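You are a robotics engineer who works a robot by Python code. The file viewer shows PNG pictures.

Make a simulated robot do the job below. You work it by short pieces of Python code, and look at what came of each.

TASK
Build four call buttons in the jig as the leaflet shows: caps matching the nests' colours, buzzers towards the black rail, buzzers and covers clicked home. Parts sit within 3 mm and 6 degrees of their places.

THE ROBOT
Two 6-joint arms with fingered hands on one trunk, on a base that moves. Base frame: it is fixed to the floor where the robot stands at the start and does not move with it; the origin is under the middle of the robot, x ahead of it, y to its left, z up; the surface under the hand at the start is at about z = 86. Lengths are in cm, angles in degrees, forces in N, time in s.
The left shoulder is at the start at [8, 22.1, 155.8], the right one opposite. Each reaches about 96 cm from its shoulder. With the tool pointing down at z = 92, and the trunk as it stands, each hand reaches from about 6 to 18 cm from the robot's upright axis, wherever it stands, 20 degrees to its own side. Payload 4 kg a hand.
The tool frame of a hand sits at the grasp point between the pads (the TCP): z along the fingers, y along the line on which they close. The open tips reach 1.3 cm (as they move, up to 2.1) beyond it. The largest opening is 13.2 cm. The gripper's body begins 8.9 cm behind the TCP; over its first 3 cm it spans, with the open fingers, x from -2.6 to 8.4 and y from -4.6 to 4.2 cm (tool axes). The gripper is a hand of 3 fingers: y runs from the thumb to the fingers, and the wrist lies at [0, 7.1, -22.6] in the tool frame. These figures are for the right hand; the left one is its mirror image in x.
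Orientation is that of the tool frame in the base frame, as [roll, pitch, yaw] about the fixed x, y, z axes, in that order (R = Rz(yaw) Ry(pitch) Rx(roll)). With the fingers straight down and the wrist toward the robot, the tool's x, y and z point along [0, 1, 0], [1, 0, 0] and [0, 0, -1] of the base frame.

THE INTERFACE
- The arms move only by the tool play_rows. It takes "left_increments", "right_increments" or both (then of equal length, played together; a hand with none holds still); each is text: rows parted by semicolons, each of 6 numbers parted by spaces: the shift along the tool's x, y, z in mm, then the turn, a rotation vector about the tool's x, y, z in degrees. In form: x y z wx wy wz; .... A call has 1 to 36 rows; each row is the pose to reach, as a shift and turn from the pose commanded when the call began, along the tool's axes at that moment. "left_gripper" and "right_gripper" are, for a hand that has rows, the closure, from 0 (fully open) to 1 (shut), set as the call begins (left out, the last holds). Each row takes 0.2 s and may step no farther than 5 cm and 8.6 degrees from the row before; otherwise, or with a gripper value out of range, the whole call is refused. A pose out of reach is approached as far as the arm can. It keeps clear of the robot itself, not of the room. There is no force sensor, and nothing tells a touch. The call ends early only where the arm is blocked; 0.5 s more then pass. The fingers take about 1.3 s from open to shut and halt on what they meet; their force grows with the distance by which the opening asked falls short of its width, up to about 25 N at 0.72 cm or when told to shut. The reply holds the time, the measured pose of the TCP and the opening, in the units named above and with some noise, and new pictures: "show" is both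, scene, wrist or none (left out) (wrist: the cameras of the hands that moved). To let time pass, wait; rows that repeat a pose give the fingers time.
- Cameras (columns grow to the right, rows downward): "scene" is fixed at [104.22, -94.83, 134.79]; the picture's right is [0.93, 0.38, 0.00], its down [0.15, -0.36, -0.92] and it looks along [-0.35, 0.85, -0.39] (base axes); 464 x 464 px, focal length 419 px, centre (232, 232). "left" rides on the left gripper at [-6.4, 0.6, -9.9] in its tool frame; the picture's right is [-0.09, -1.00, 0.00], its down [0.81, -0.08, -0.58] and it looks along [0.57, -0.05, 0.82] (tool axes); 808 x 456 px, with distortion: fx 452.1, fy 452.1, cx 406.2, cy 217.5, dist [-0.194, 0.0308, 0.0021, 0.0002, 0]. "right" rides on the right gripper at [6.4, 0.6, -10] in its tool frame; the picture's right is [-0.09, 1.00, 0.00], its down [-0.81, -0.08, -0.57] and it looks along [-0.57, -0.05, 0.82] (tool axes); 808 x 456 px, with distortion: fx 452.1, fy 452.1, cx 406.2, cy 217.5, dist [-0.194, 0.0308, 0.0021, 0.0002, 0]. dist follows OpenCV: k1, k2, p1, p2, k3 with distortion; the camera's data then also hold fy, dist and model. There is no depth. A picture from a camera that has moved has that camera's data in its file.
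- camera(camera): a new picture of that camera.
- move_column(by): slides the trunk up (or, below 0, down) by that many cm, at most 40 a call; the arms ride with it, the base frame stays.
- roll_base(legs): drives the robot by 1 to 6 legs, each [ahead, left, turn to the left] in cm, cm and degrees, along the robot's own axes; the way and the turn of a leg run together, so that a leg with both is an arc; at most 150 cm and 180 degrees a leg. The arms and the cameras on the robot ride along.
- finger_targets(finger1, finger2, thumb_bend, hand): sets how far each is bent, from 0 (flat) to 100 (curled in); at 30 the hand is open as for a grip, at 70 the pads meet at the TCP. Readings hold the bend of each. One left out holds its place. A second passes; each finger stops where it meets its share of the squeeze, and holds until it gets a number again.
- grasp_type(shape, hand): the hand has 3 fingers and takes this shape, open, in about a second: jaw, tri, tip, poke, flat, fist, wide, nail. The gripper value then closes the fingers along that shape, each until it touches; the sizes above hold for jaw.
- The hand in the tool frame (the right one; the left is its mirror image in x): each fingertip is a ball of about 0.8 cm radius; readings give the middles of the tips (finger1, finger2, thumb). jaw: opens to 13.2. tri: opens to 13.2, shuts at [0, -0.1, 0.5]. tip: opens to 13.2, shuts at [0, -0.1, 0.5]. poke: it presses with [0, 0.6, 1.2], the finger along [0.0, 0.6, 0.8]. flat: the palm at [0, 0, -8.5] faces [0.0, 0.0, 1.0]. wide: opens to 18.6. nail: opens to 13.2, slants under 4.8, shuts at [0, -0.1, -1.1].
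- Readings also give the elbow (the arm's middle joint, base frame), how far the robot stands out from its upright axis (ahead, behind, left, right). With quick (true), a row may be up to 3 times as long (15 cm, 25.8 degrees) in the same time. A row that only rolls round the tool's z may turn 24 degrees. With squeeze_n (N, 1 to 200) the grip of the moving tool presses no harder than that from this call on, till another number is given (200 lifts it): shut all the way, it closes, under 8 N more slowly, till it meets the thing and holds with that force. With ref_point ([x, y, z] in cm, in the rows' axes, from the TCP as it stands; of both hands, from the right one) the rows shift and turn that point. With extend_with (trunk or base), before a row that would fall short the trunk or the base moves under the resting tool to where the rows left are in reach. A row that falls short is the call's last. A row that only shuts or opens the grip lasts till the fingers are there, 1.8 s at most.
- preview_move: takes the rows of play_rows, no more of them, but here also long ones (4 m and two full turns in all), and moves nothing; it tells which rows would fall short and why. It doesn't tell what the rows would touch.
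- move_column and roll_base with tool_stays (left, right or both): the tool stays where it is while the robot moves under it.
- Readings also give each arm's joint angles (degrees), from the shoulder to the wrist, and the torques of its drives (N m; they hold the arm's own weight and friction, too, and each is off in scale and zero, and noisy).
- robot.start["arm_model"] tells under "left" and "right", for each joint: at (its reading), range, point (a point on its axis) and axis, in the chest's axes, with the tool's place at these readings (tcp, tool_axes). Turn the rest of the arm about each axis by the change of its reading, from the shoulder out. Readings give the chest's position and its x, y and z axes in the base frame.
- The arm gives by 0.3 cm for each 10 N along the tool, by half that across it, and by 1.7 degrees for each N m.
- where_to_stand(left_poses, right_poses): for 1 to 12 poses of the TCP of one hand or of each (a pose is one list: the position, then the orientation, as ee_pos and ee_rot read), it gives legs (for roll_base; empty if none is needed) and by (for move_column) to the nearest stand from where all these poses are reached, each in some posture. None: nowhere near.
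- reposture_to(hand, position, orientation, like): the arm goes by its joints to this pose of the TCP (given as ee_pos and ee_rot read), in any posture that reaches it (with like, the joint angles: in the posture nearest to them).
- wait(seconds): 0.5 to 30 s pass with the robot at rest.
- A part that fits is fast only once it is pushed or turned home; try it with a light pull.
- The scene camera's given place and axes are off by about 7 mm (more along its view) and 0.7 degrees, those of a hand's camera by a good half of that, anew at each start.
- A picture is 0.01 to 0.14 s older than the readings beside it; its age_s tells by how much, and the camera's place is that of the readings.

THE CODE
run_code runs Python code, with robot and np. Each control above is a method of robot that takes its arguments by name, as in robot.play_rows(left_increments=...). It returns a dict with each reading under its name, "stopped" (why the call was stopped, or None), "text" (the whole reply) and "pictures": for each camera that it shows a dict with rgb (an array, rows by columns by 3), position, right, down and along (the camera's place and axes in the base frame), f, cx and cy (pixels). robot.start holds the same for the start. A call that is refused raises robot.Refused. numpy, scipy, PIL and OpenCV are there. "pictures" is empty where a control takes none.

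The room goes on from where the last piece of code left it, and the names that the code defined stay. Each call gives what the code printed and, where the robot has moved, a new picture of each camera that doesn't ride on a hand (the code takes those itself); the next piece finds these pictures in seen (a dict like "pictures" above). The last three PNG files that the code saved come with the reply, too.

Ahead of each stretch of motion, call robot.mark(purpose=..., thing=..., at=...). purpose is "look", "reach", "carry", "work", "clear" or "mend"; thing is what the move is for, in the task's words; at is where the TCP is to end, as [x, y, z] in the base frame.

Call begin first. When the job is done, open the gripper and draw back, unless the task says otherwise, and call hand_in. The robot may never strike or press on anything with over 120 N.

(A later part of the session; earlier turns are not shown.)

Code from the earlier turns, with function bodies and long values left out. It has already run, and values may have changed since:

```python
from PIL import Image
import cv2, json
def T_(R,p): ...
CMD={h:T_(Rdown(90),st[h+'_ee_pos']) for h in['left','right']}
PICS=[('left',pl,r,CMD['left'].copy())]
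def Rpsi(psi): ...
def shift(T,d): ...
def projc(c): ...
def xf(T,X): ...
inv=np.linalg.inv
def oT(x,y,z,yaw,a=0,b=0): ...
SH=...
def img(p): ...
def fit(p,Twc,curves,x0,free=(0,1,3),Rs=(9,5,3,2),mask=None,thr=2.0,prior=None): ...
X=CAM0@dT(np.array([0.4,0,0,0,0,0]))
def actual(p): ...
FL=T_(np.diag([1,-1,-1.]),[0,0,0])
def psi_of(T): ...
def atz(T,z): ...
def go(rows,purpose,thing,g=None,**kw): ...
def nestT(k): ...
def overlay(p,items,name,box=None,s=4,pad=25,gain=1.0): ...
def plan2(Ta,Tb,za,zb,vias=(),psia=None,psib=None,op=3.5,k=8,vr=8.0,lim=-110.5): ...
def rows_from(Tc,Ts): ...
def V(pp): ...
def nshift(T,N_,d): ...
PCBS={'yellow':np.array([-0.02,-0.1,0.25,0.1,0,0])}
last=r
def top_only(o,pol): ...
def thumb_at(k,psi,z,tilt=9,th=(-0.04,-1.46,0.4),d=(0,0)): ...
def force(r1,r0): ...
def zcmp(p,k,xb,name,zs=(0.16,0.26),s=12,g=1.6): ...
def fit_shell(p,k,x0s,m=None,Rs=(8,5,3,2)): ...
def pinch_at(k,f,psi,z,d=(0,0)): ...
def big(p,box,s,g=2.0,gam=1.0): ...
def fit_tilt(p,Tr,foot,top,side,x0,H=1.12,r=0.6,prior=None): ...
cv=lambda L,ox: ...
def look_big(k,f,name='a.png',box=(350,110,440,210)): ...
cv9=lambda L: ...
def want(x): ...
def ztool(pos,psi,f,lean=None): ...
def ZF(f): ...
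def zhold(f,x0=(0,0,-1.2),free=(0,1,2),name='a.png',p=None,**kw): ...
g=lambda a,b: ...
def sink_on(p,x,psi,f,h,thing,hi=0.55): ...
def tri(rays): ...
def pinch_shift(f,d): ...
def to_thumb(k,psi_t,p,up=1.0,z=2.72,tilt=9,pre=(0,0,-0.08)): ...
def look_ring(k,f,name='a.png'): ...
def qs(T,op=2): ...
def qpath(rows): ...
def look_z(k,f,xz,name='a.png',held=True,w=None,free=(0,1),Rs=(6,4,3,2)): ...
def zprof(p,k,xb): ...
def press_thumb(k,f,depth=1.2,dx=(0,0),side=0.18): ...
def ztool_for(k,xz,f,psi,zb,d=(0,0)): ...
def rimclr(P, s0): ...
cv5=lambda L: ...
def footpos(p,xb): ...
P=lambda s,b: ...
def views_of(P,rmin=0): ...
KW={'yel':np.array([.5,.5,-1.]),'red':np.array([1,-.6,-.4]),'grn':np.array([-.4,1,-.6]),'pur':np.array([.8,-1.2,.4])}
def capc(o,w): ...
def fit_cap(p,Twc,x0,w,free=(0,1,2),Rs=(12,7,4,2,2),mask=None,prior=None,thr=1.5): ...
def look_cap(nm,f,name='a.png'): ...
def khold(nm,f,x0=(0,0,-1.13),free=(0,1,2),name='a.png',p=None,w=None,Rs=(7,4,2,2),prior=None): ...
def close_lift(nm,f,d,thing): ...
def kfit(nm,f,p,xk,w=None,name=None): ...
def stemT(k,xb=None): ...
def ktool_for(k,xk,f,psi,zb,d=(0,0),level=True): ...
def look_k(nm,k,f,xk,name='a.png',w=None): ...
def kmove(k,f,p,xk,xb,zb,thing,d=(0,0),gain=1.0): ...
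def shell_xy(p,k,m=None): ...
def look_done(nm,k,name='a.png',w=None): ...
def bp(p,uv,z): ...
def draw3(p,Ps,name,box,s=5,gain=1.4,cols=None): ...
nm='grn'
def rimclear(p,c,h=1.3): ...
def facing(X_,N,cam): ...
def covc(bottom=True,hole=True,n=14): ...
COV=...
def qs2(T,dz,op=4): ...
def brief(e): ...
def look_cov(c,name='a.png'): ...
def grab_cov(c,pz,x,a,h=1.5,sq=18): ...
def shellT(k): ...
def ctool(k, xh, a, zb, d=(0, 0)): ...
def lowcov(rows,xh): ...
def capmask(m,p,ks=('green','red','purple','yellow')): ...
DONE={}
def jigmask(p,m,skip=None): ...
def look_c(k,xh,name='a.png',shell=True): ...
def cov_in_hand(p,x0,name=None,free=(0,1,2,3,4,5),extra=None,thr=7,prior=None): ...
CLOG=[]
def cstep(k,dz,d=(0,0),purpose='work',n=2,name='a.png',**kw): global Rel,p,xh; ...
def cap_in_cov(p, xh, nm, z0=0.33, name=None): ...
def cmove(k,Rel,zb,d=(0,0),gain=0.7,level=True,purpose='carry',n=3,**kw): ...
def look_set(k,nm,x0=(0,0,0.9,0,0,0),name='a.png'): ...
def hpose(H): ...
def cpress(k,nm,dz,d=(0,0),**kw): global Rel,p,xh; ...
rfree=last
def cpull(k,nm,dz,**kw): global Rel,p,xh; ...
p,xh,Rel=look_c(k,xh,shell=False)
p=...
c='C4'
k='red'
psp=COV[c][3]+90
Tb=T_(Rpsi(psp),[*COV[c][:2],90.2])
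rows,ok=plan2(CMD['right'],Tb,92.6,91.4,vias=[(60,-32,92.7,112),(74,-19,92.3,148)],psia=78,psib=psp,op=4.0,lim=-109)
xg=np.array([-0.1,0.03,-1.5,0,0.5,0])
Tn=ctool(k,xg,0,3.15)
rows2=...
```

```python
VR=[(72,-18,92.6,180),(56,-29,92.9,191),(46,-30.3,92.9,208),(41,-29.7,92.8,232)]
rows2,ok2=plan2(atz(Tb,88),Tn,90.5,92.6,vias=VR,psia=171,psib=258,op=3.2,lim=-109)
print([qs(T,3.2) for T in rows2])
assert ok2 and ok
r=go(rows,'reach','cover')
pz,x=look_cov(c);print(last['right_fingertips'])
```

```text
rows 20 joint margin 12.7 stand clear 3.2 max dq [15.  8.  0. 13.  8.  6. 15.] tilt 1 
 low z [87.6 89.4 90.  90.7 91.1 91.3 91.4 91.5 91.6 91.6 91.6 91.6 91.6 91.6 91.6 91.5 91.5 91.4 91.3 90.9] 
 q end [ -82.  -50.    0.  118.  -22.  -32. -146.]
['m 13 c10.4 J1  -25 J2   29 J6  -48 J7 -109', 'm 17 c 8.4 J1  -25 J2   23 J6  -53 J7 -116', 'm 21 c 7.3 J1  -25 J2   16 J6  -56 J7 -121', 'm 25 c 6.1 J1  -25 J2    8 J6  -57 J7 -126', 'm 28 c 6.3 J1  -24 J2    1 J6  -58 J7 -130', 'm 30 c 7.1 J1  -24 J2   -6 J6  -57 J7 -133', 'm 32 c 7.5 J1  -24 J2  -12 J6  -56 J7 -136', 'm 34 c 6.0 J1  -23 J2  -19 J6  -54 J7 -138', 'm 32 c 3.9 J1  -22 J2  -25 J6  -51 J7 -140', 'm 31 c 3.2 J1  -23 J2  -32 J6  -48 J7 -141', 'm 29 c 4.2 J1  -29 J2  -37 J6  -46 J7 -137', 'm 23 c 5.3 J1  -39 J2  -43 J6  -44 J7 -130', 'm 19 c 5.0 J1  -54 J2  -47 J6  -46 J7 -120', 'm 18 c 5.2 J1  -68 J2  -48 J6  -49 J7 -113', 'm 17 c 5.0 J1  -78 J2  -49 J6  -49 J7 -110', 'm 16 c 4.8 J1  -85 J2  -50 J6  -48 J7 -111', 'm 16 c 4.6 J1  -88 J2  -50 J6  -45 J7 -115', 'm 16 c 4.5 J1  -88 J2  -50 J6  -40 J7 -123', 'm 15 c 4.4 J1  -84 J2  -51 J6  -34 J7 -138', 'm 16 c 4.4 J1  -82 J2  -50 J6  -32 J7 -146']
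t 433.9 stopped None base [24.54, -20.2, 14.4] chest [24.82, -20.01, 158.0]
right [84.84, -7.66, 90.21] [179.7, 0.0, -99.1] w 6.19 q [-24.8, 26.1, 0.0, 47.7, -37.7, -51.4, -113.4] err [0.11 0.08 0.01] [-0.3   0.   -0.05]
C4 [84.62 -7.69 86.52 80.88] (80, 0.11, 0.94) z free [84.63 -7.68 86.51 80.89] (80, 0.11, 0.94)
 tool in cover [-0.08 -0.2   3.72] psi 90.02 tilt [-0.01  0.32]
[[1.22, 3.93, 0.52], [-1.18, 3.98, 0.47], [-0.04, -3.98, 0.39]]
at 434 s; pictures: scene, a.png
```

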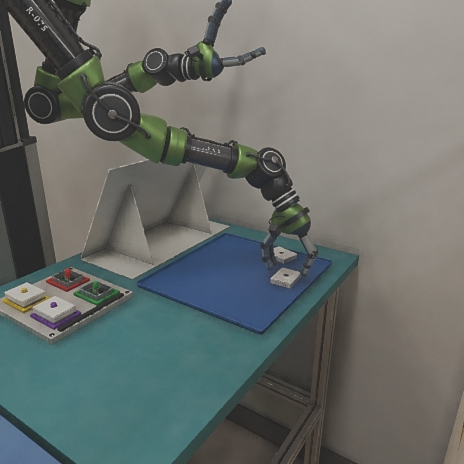

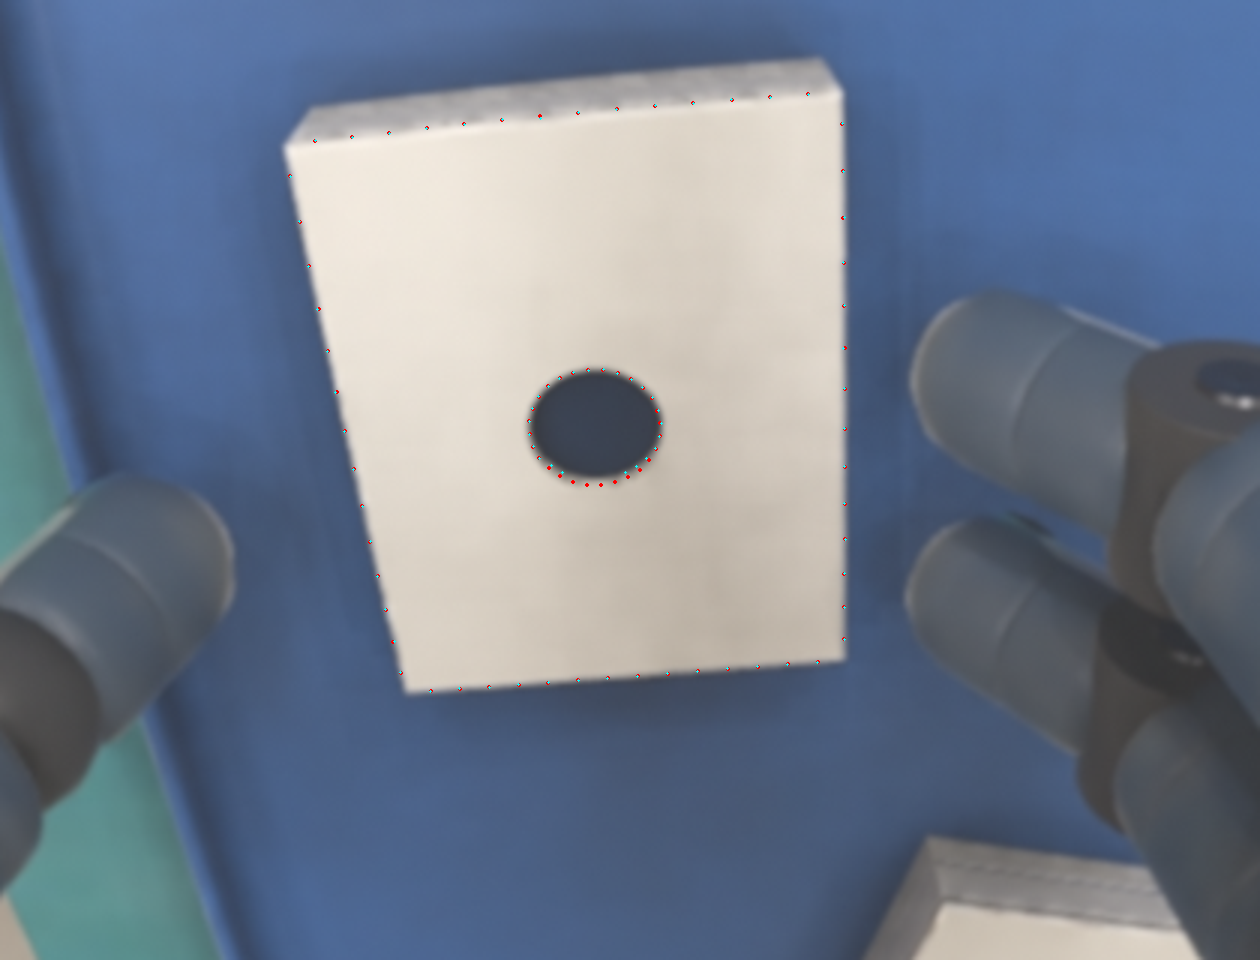

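```python
p,xh=grab_cov(c,pz,x,90,h=1.55,sq=18)
```

```text
t 435.1 stopped None base [24.54, -20.2, 14.4] chest [24.82, -20.02, 158.0]
right [84.38, -7.64, 87.81] [-179.5, -0.1, -99.0] w 6.19 q [-25.5, 28.0, 0.0, 40.1, -41.8, -47.5, -107.6] err [-0.17 -0.01 -0.22] [ 0.18  0.11 -0.17]
cover in hand [-0.06  0.23 -1.46  0.    0.    0.  ] (98, 0.13, 0.98)
t 436.4 stopped None base [24.54, -20.2, 14.4] chest [24.81, -20.03, 158.0]
right [84.46, -7.72, 87.98] [-179.5, -0.1, -99.0] w 4.63 q [-25.5, 28.0, 0.0, 40.5, -41.7, -47.6, -107.9] err [-0.09 -0.09 -0.13] [ 0.18  0.11 -0.17]
cover in hand [-0.02  0.03 -1.55  0.22  0.31  0.01] (82, 0.1, 0.98)
[[1.17, 3.12, 0.56], [-1.15, 3.12, 0.44], [-0.05, -3.06, 0.32]] [56.0, 56.0, 56.0]
at 436 s; pictures: scene, a.png
```

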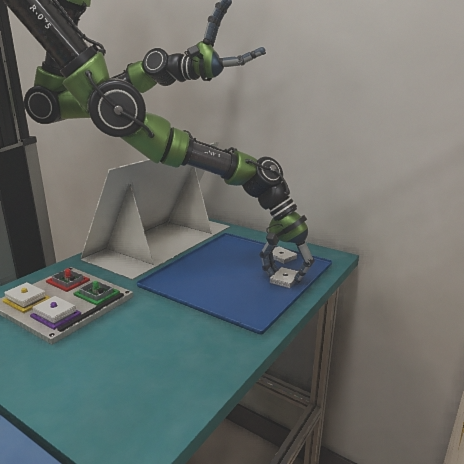

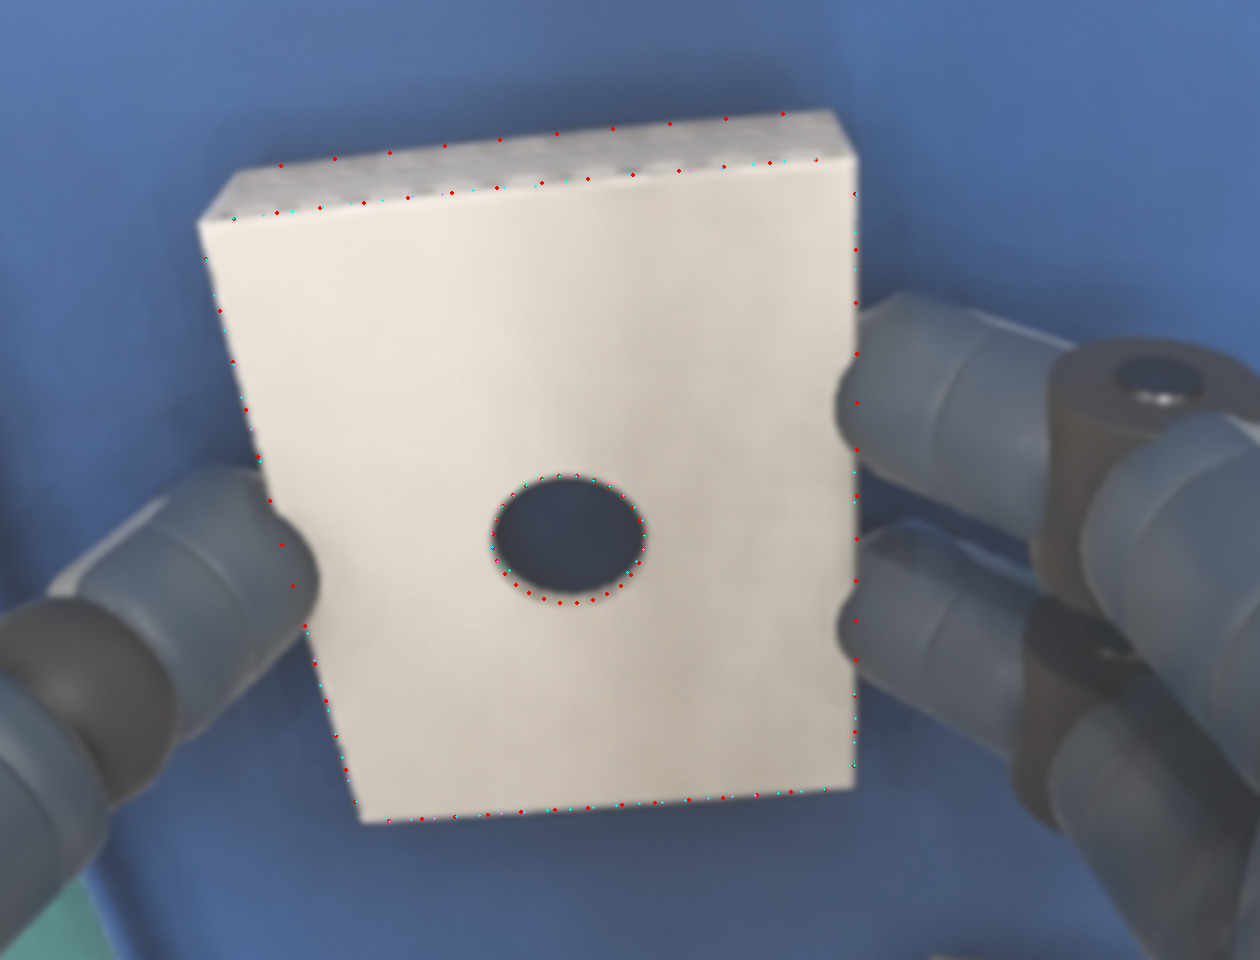

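```python
xh0=xh.copy()
Tb=ctool(k,xh,0,3.15);print(psi_of(Tb),qs(Tb,3.2))
rows,ok=plan2(CMD['right'],Tb,90.5,92.7,vias=[(72,-18,92.6,180),(56,-29.3,93.0,192),(46,-30.3,93.0,210),(41,-29.7,92.9,234)],psia=171,psib=258,op=3.2,lim=-109)
print(ok,len(rows));print(lowcov(rows,xh))
assert ok
r=go(rows,'carry','cover')
p,xh,Rel=look_c(k,xh,shell=False);print(last['right_fingertips'])
xa=0.5*(xh+xh0);Rel=inv(shellT(k))@actual(p)@FL@oT(*xa);print(Rel[:3,3],np.degrees(Rel[:2,2]))
```

```text
-102.32066932677347 m 16 c 4.4 J1  -84 J2  -50 J6  -32 J7 -143
rows 20 joint margin 13.0 stand clear 3.6 max dq [14.  8.  0. 12.  6.  5. 12.] tilt 0 
 low z [87.7 89.4 90.  90.6 91.1 91.3 91.4 91.5 91.6 91.7 91.7 91.7 91.7 91.7 91.7 91.6 91.6 91.5 91.4 91. ] 
 q end [ -84.  -50.    0.  118.  -24.  -32. -143.]
True 20
[87.4 89.1 89.8 90.4 90.8 91.  91.2 91.3 91.4 91.4 91.4 91.4 91.4 91.4 91.4 91.4 91.3 91.2 91.1 90.7]
t 441.0 stopped None base [24.54, -20.2, 14.4] chest [24.69, -20.22, 158.05]
right [38.43, -29.11, 92.48] [-179.9, -0.1, -12.4] w 4.63 q [-91.7, -50.6, 0.0, 118.6, -31.7, -35.9, -130.9] err [-0.03  0.09  0.23] [0.41 0.09 0.08]
cover in hand [-0.07  0.02 -1.62  0.37  0.19  0.65] (74, 0.17, 0.92)
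located [ 38.37 -29.23  92.48] psi -102.46 tilt [ 0.05 -0.02] vs meas [ 0.    0.08  0.06 -0.   -0.01  0.05] vs cmd [-0.09 -0.03  0.23] 42 med 0.06
cover on shell [-0.14 -0.04  3.31] yaw 0.01 tilt [ 0.59 -0.18] | hole from stem [-0.11 -0.13]
[[1.17, 3.12, 0.56], [-1.15, 3.12, 0.44], [-0.05, -3.06, 0.32]]
[-0.11 -0.04  3.35] [ 0.28 -0.24]
at 441 s; pictures: scene, a.png
```

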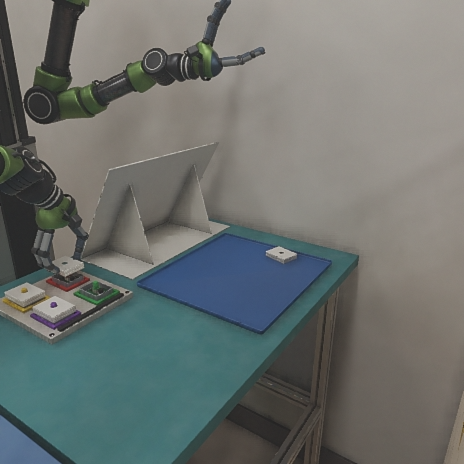

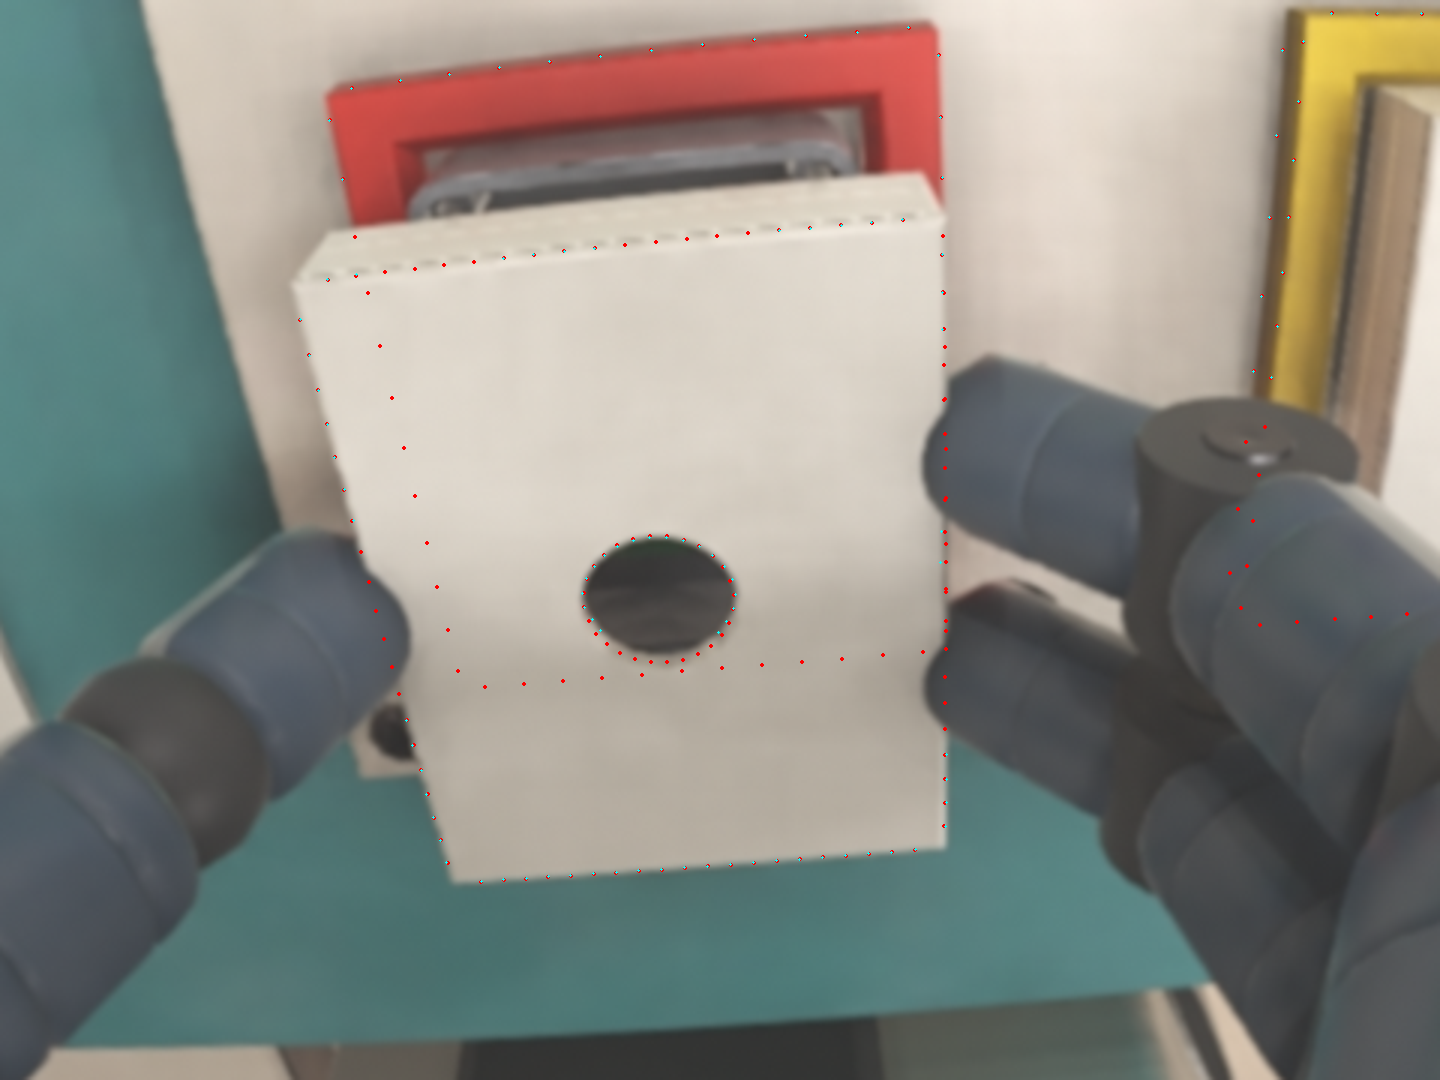

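```python
r=cmove(k,Rel,1.8,gain=0.6,d=(-0.01,0.03))
p,xh,Rel=look_c(k,xh,shell=False);print(last['right_fingertips'])
xa=0.5*(xh+xh0);Rel=inv(shellT(k))@actual(p)@FL@oT(*xa);print(Rel[:3,3],np.degrees(Rel[:2,2]))
```

```text
t 441.9 stopped None base [24.54, -20.2, 14.4] chest [24.63, -20.19, 158.21]
right [38.54, -29.18, 90.92] [179.5, -0.3, -12.5] w 4.63 q [-91.1, -49.3, 0.0, 115.6, -32.1, -34.6, -130.5] err [ 0.01 -0.02  0.22] [-0.04  0.12  0.22]
cover in hand [-0.04  0.01 -1.54  0.27  0.45  0.  ] (85, 0.16, 0.87)
located [ 38.5  -29.3   90.94] psi -102.49 tilt [ 0.15 -0.55] vs meas [ 0.01  0.05 -0.01  0.01 -0.    0.02] vs cmd [-0.02 -0.13  0.24] 39 med 0.10
cover on shell [ 0.05 -0.11  1.85] yaw -0.12 tilt [-0.26  0.06] | hole from stem [ 0.05 -0.2 ]
[[1.17, 3.12, 0.56], [-1.15, 3.12, 0.44], [0.05, -3.14, 0.3]]
[ 0.06 -0.1   1.85] [-0.26  0.12]
at 442 s; pictures: scene, a.png
```

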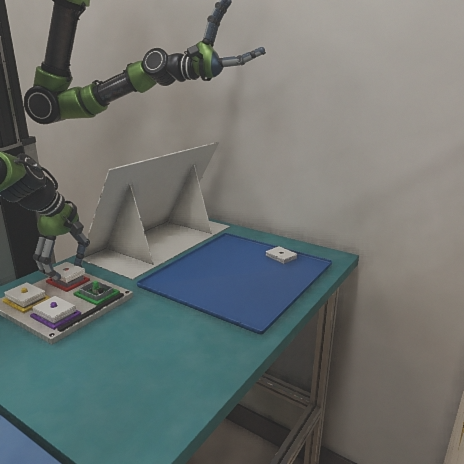

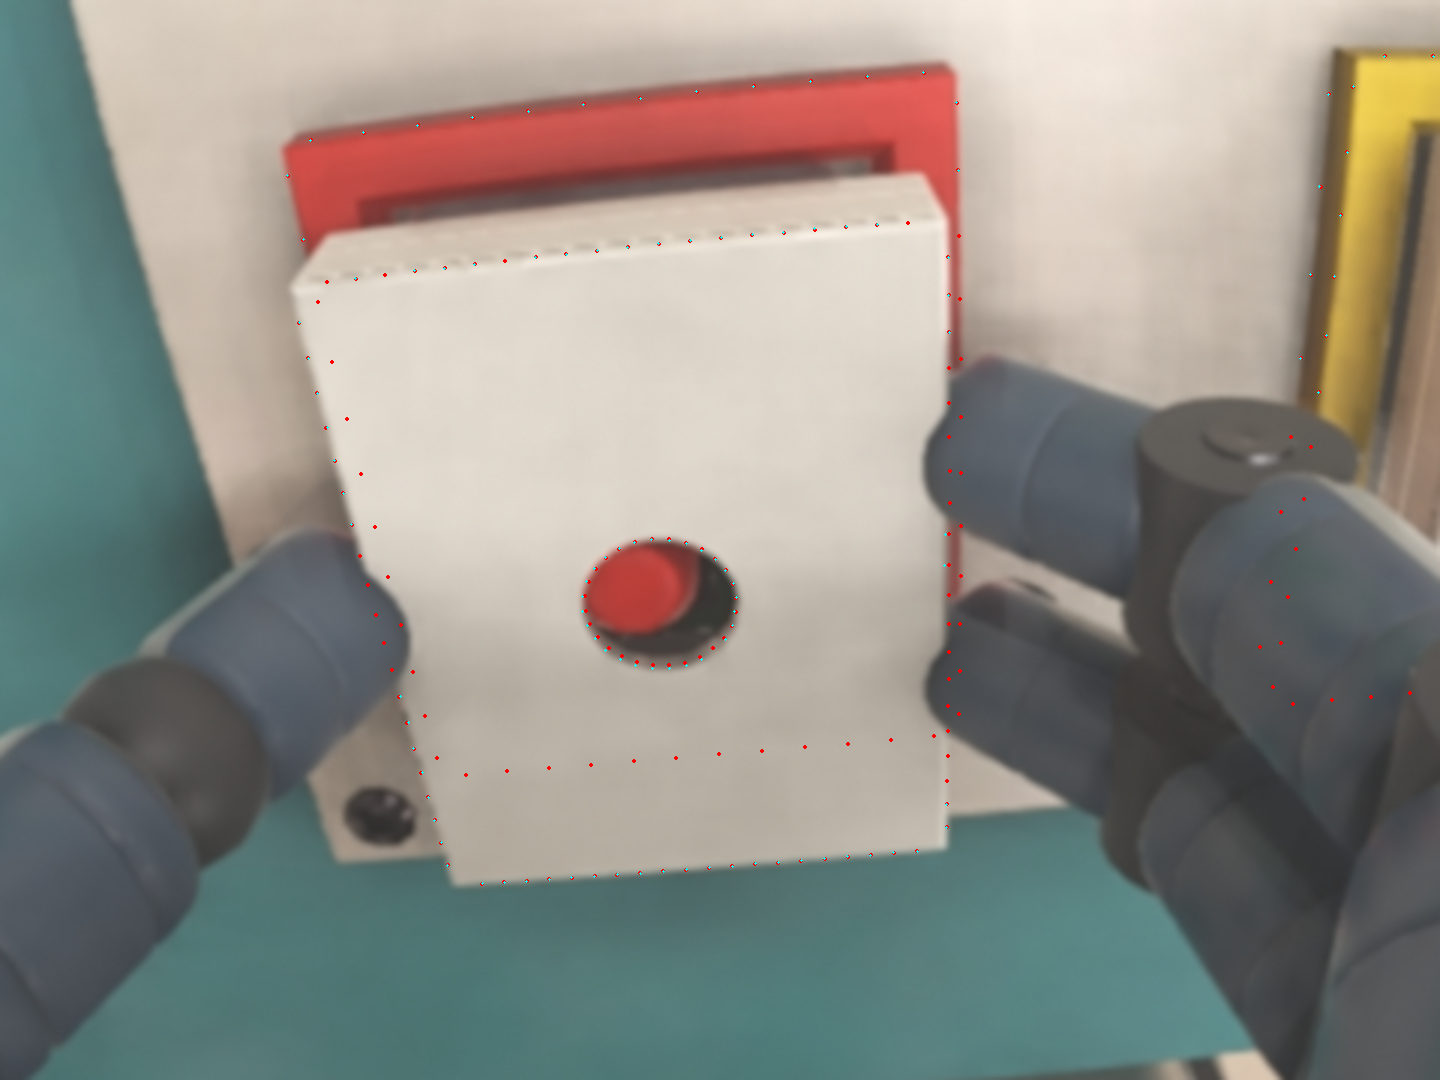

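```python
rfree=last
r=cmove(k,Rel,1.6,gain=0.7,d=(0.0,0.08),level=False,n=2)
p,xh,Rel=look_c(k,xh,shell=False);print(last['right_fingertips'])
xa=0.5*(xh+xh0);Rel=inv(shellT(k))@actual(p)@FL@oT(*xa);print(Rel[:3,3],np.degrees(Rel[:2,2]))
```

```text
t 442.5 stopped None base [24.54, -20.2, 14.4] chest [24.6, -20.19, 158.22]
right [38.49, -29.01, 90.74] [179.7, -0.2, -12.3] w 4.66 q [-90.4, -49.0, 0.0, 115.3, -31.8, -34.2, -131.2] err [-0.02  0.02  0.28] [0.16 0.02 0.02]
cover in hand [-0.03  0.01 -1.46  0.2   1.32 -0.19] (76, 0.16, 0.87)
located [ 38.46 -29.08  90.82] psi -102.49 tilt [ 0.1  -0.38] vs meas [-0.06  0.03 -0.01 -0.   -0.01  0.11] vs cmd [-0.05 -0.05  0.37] 42 med 0.13
cover on shell [-0.03  0.1   1.81] yaw -0.18 tilt [-0.38 -0.97] | hole from stem [-0.03 -0.  ]
[[1.17, 3.12, 0.56], [-1.15, 3.12, 0.44], [0.05, -3.14, 0.3]]
[-0.03  0.11  1.76] [-0.27 -0.47]
at 443 s; pictures: scene, a.png
```

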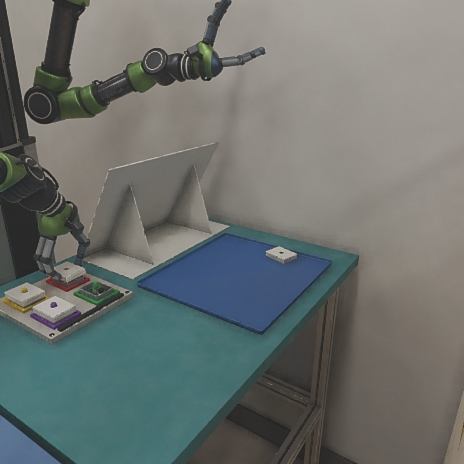

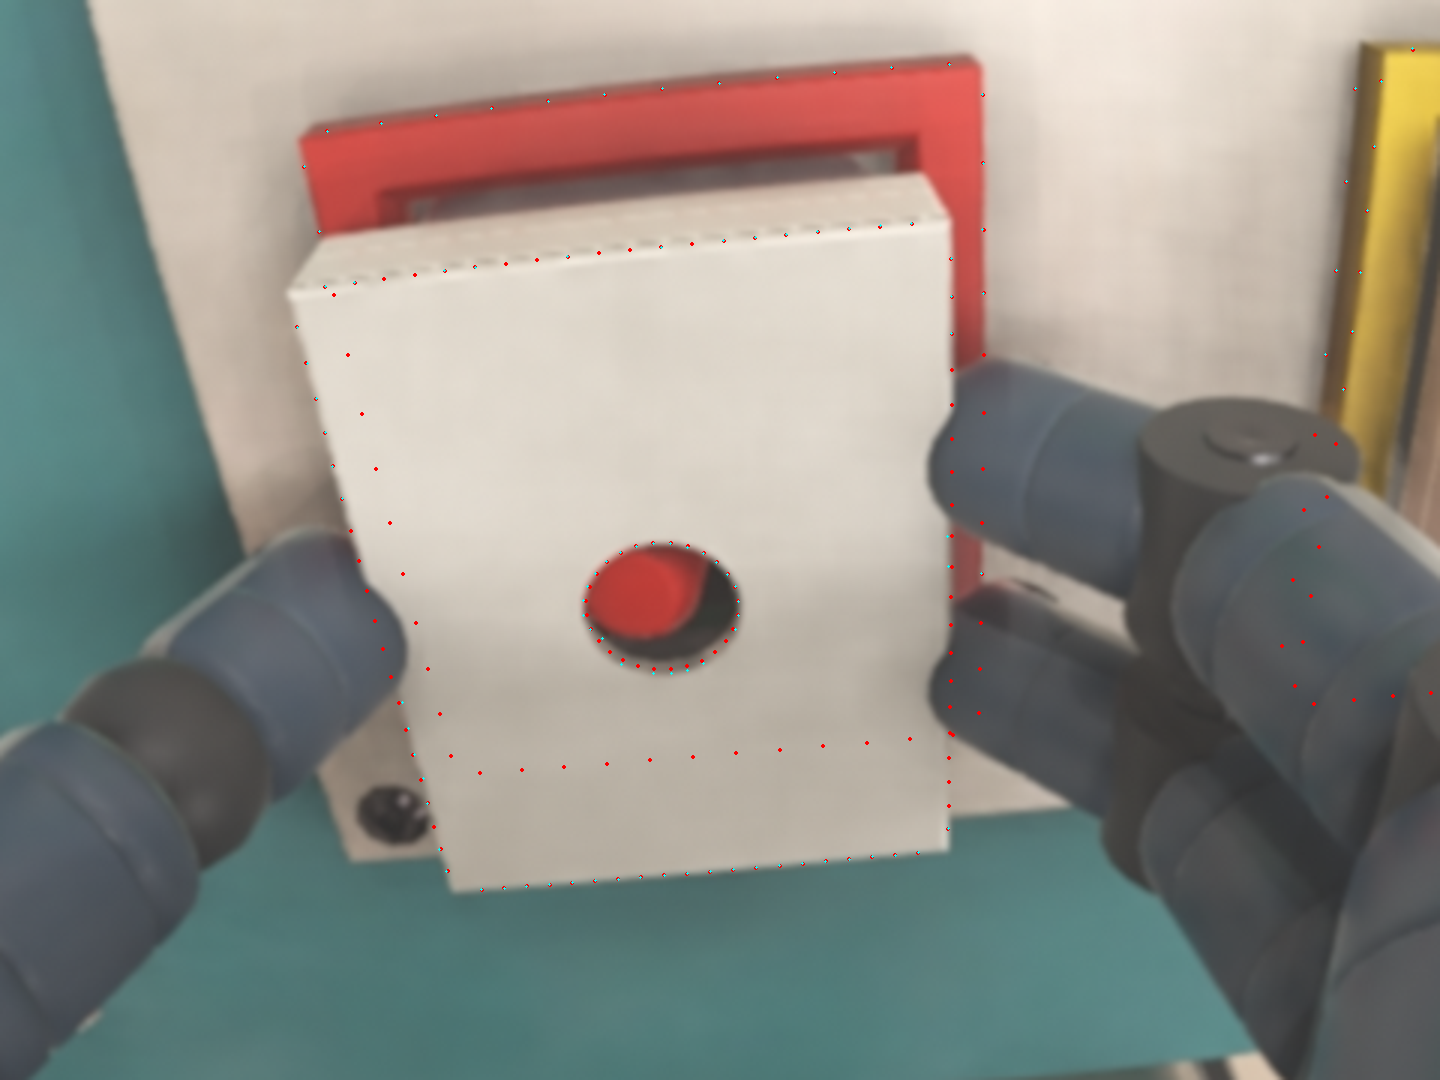

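```python
force(last,rfree)
T0=CMD['right'].copy();S=shellT(k)
r=go([nshift(T0,S,[0,0,0.25]),nshift(T0,S,[0,0,0.45])],'mend','cover')
p,xh,Rel=look_c(k,xh-[0,0,.08,0,0,0],shell=False);print(last['right_fingertips'])
ims=[Image.fromarray(np.clip(img(PICS[i][1])*1.3,0,255).astype(np.uint8)).crop((355,165,430,235)).resize((600,560),Image.BICUBIC) for i in(-3,-2,-1)]
W=Image.new('RGB',(1800,560))
for j,im in enumerate(ims):W.paste(im,(600*j,0))
W.save('b.png')
```

```text
dtau [ 0.45 -0.46  0.03 -2.67  0.27 -0.18  0.08] F [-0.4 -0.7  8.1] Jz [ 0.    0.1   0.36 -0.03  0.04 -0.  ]
t 444.0 stopped None base [24.54, -20.2, 14.4] chest [24.59, -20.2, 158.21]
right [38.52, -29.08, 90.99] [179.6, -0.3, -12.5] w 4.66 q [-89.9, -49.1, 0.0, 115.6, -31.2, -34.2, -132.3] err [ 0.01 -0.05  0.08] [0.06 0.12 0.22]
cover in hand [-0.03 -0.   -1.53  0.29  0.5  -0.02] (80, 0.14, 0.88)
located [ 38.51 -29.13  90.95] psi -102.51 tilt [ 0.13 -0.47] vs meas [-0.06  0.06  0.01 -0.   -0.01  0.05] vs cmd [-0.01 -0.1   0.05] 41 med 0.08
cover on shell [0.02 0.05 1.87] yaw -0.12 tilt [-0.25 -0.07] | hole from stem [ 0.03 -0.04]
[[1.17, 3.12, 0.56], [-1.15, 3.12, 0.44], [0.05, -3.14, 0.3]]
at 444 s; pictures: scene, a.png, b.png
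```

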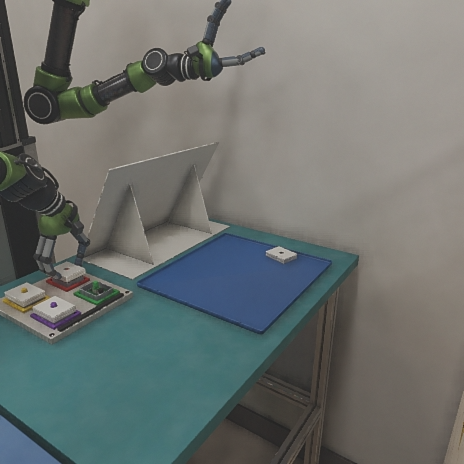

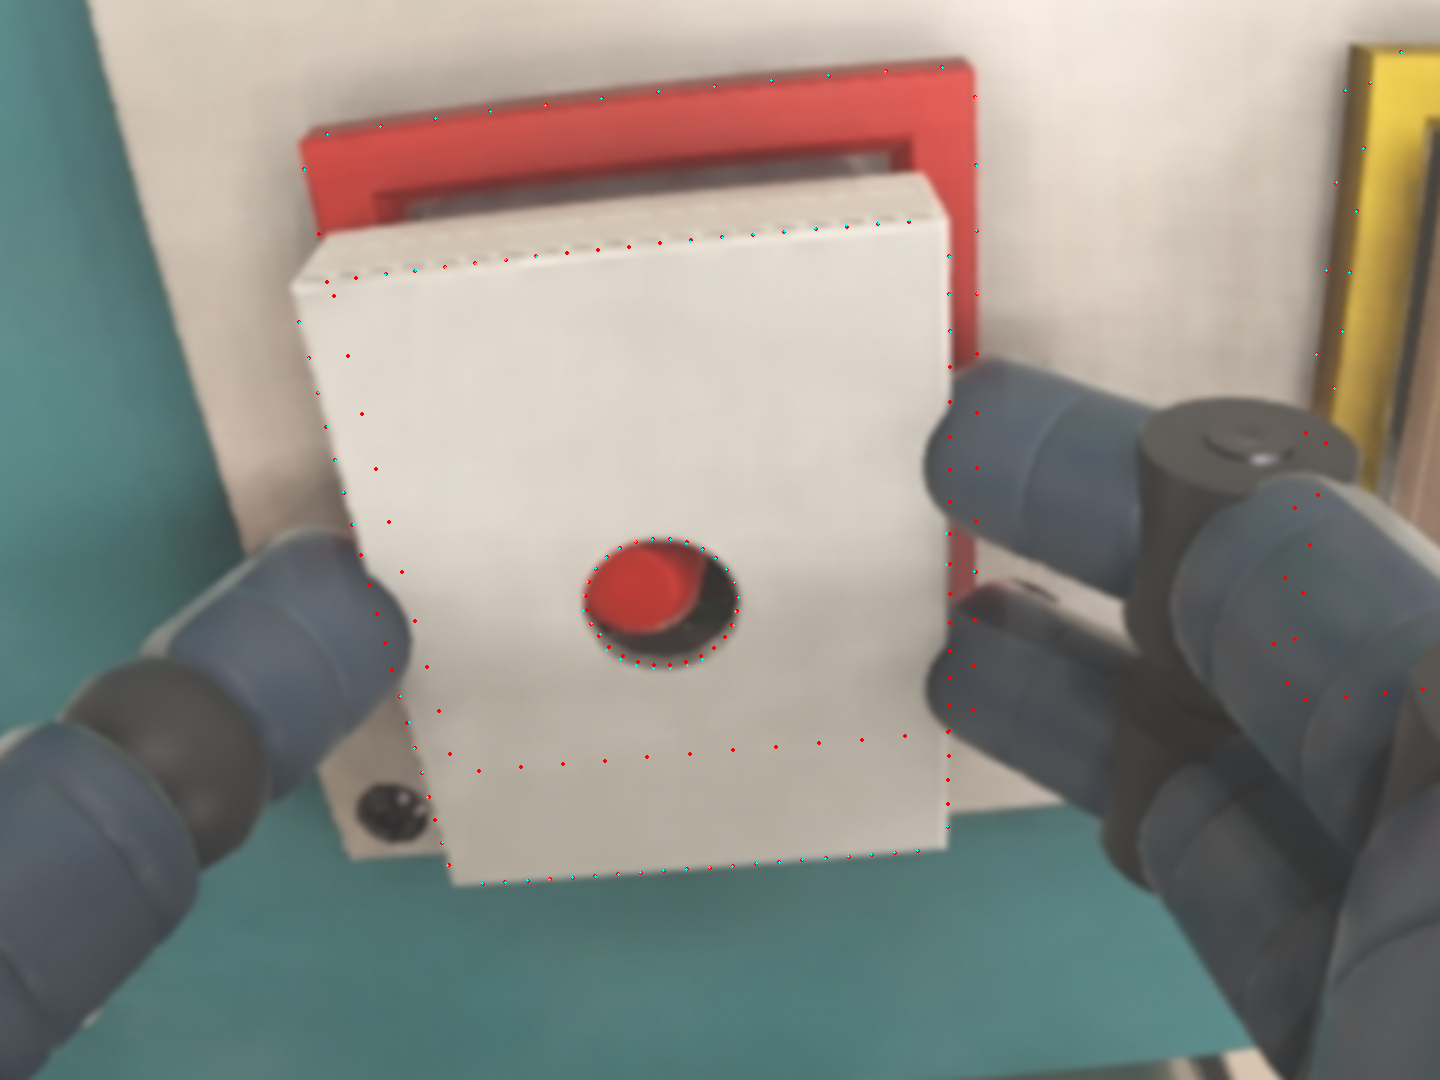

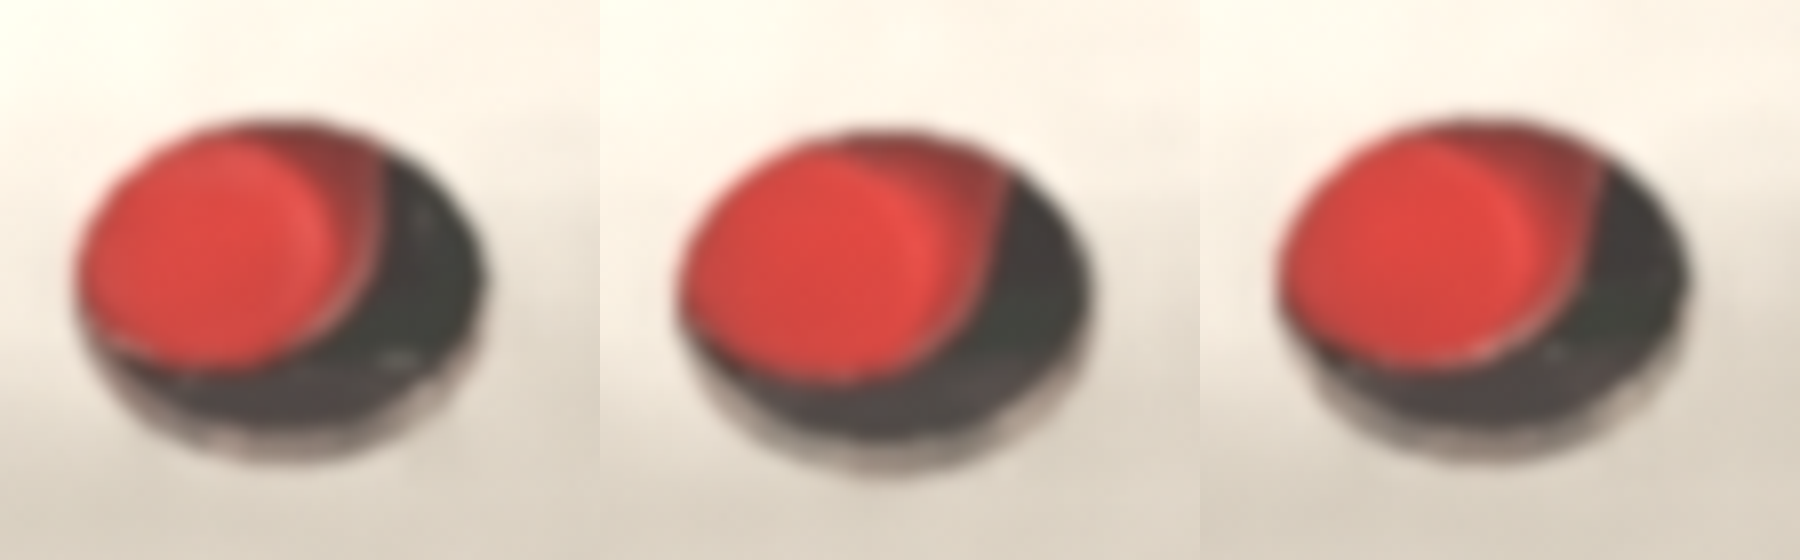

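```python
T0=CMD['right'].copy()
r=go([nshift(T0,S,[0,0,0.18]),nshift(T0,S,[0,0,0.33])],'mend','cover')
p,xh,Rel=look_c(k,xh,shell=False);print(last['right_fingertips'])
def holeviews(ids,name='b.png'):
    ims=[Image.fromarray(np.clip(img(PICS[i][1])*1.3,0,255).astype(np.uint8)).crop((355,165,430,235)).resize((600,560),Image.BICUBIC) for i in ids]
    W=Image.new('RGB',(600*len(ids),560))
    for j,im in enumerate(ims):W.paste(im,(600*j,0))
    W.save(name)
holeviews((-3,-2,-1))
def captop(p,xh,name='c.png',z=None):
    # centre of the cap's flat top, in the shell's frame, at its known height
    Tsc=inv(shellT(k))@V(p);z=1.03+PCBS[k][2]+1.66 if z is None else z
    m=np.ones((456,808),np.uint8);t=np.linspace(0,2*np.pi,30)
    cv2.fillConvexPoly(m,cv2.convexHull(projc(xf(inv(X)@FL@oT(*xh),np.c_[.6*np.cos(t),.6*np.sin(t),0*t+SH['cH']])).astype(np.int32)),0)
    x=np.array([0,0.1,z-1.66,0,0,0.])
    for R in(9,5,3,2):
        cs=[c_ for c_ in capc(xf(inv(oT(*x)),Tsc[:3,3])[0],KW[nm]) if c_['name']=='dome']
        x,obs,q_=fit(p,Tsc,cs,x,free=(0,1),Rs=(R,),mask=m,thr=1.5)
    print('cap top in shell frame',x[:2],q_);overlay(p,[(inv(Tsc)@oT(*x),cs,obs)],name,box=(345,155,440,245),s=8,gain=1.3);return x
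nm='red';xt=captop(p,xh)
```

```text
t 445.2 stopped None base [24.54, -20.2, 14.4] chest [24.59, -20.22, 158.21]
right [38.45, -29.07, 91.26] [179.6, -0.2, -12.4] w 4.66 q [-88.7, -49.4, 0.0, 116.3, -29.8, -34.0, -134.5] err [-0.06 -0.04  0.02] [0.06 0.02 0.12]
cover in hand [-0.04  0.   -1.55  0.17  0.62  0.13] (79, 0.16, 0.89)
located [ 38.57 -29.11  91.31] psi -102.49 tilt [ 0.09 -0.52] vs meas [ 0.08 -0.04  0.01  0.   -0.    0.06] vs cmd [ 0.06 -0.08  0.08] 41 med 0.10
cover on shell [0.07 0.08 2.21] yaw -0.22 tilt [-0.07 -0.13] | hole from stem [ 0.08 -0.01]
[[1.17, 3.12, 0.56], [-1.15, 3.12, 0.44], [0.05, -3.14, 0.3]]
cap top in shell frame [0.01 0.08] (22, 0.16, 1.0)
at 445 s; pictures: scene, a.png, b.png, c.png
```

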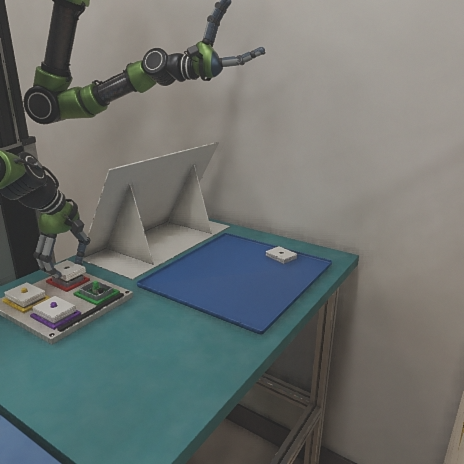

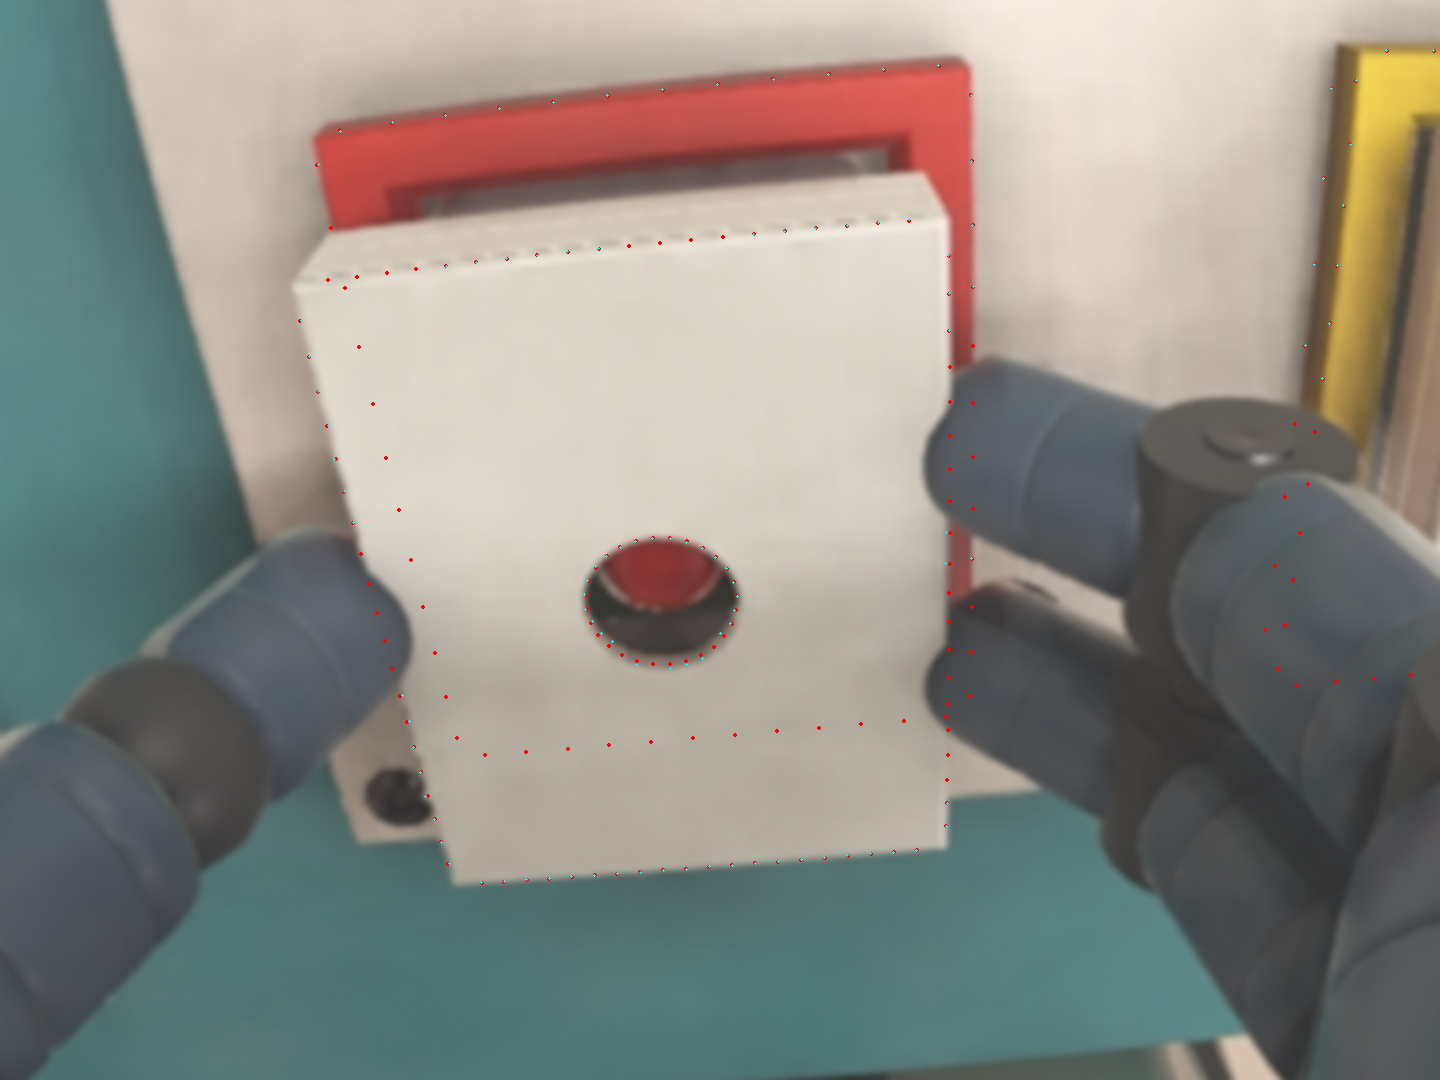

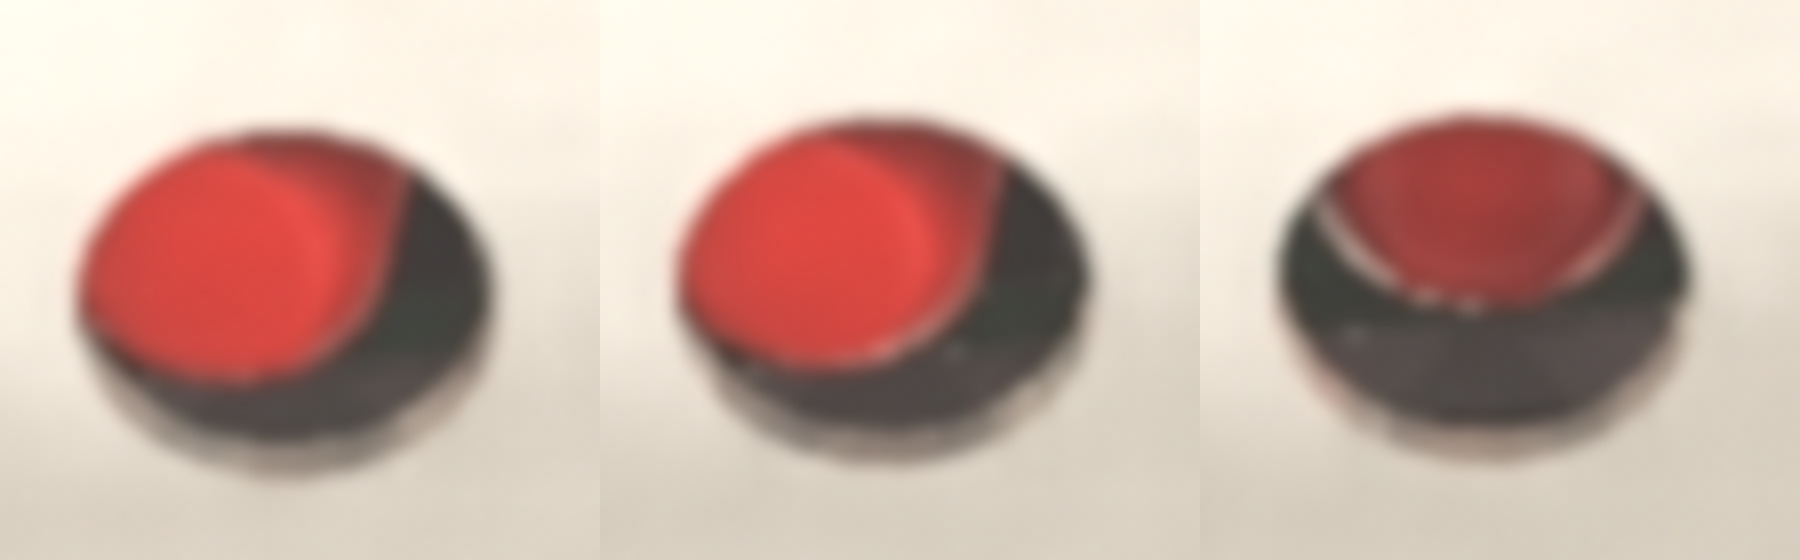

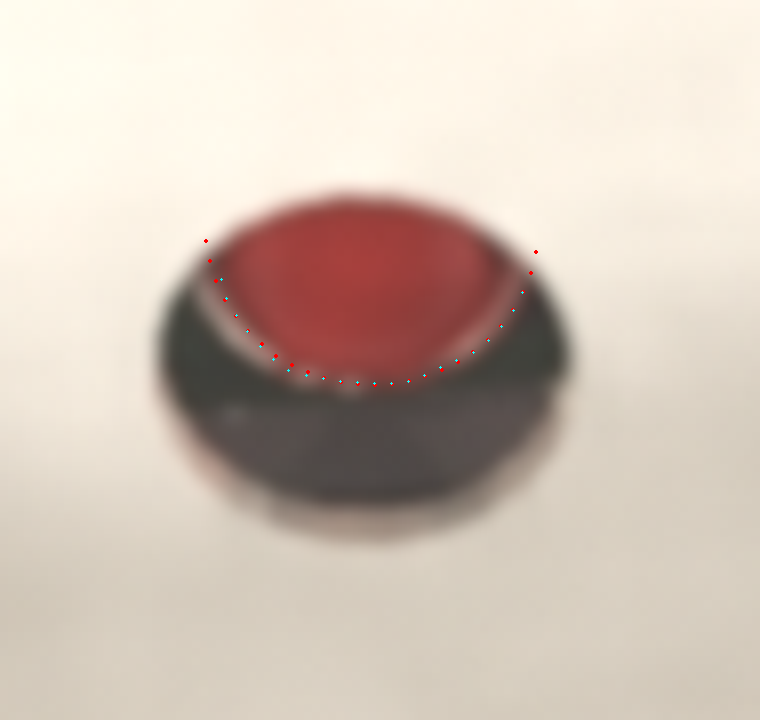

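```python
r=cmove(k,Rel,1.95,gain=0.6,d=(0.0,0.07),level=False,n=2,purpose='mend')
p,xh,Rel=look_c(k,xh,shell=False);xt=captop(p,xh,name='b.png')
```

```text
t 445.9 stopped None base [24.54, -20.2, 14.4] chest [24.61, -20.21, 158.21]
right [38.56, -28.89, 90.86] [179.6, -0.3, -12.4] w 4.66 q [-90.0, -49.1, 0.0, 115.7, -31.1, -34.4, -132.3] err [ 0.09  0.14 -0.11] [0.06 0.12 0.12]
cover in hand [-0.04  0.   -1.55  0.2   0.59  0.12] (80, 0.15, 0.86)
located [ 38.49 -29.07  91.02] psi -102.49 tilt [ 0.17 -0.53] vs meas [ 0.01  0.07 -0.01 -0.01 -0.    0.08] vs cmd [ 0.02 -0.04  0.05] 41 med 0.08
cover on shell [-0.02  0.1   1.92] yaw -0.19 tilt [-0.16 -0.11] | hole from stem [-0.01  0.02]
cap top in shell frame [0.02 0.13] (20, 0.27, 0.85)
at 446 s; pictures: scene, a.png, b.png
```

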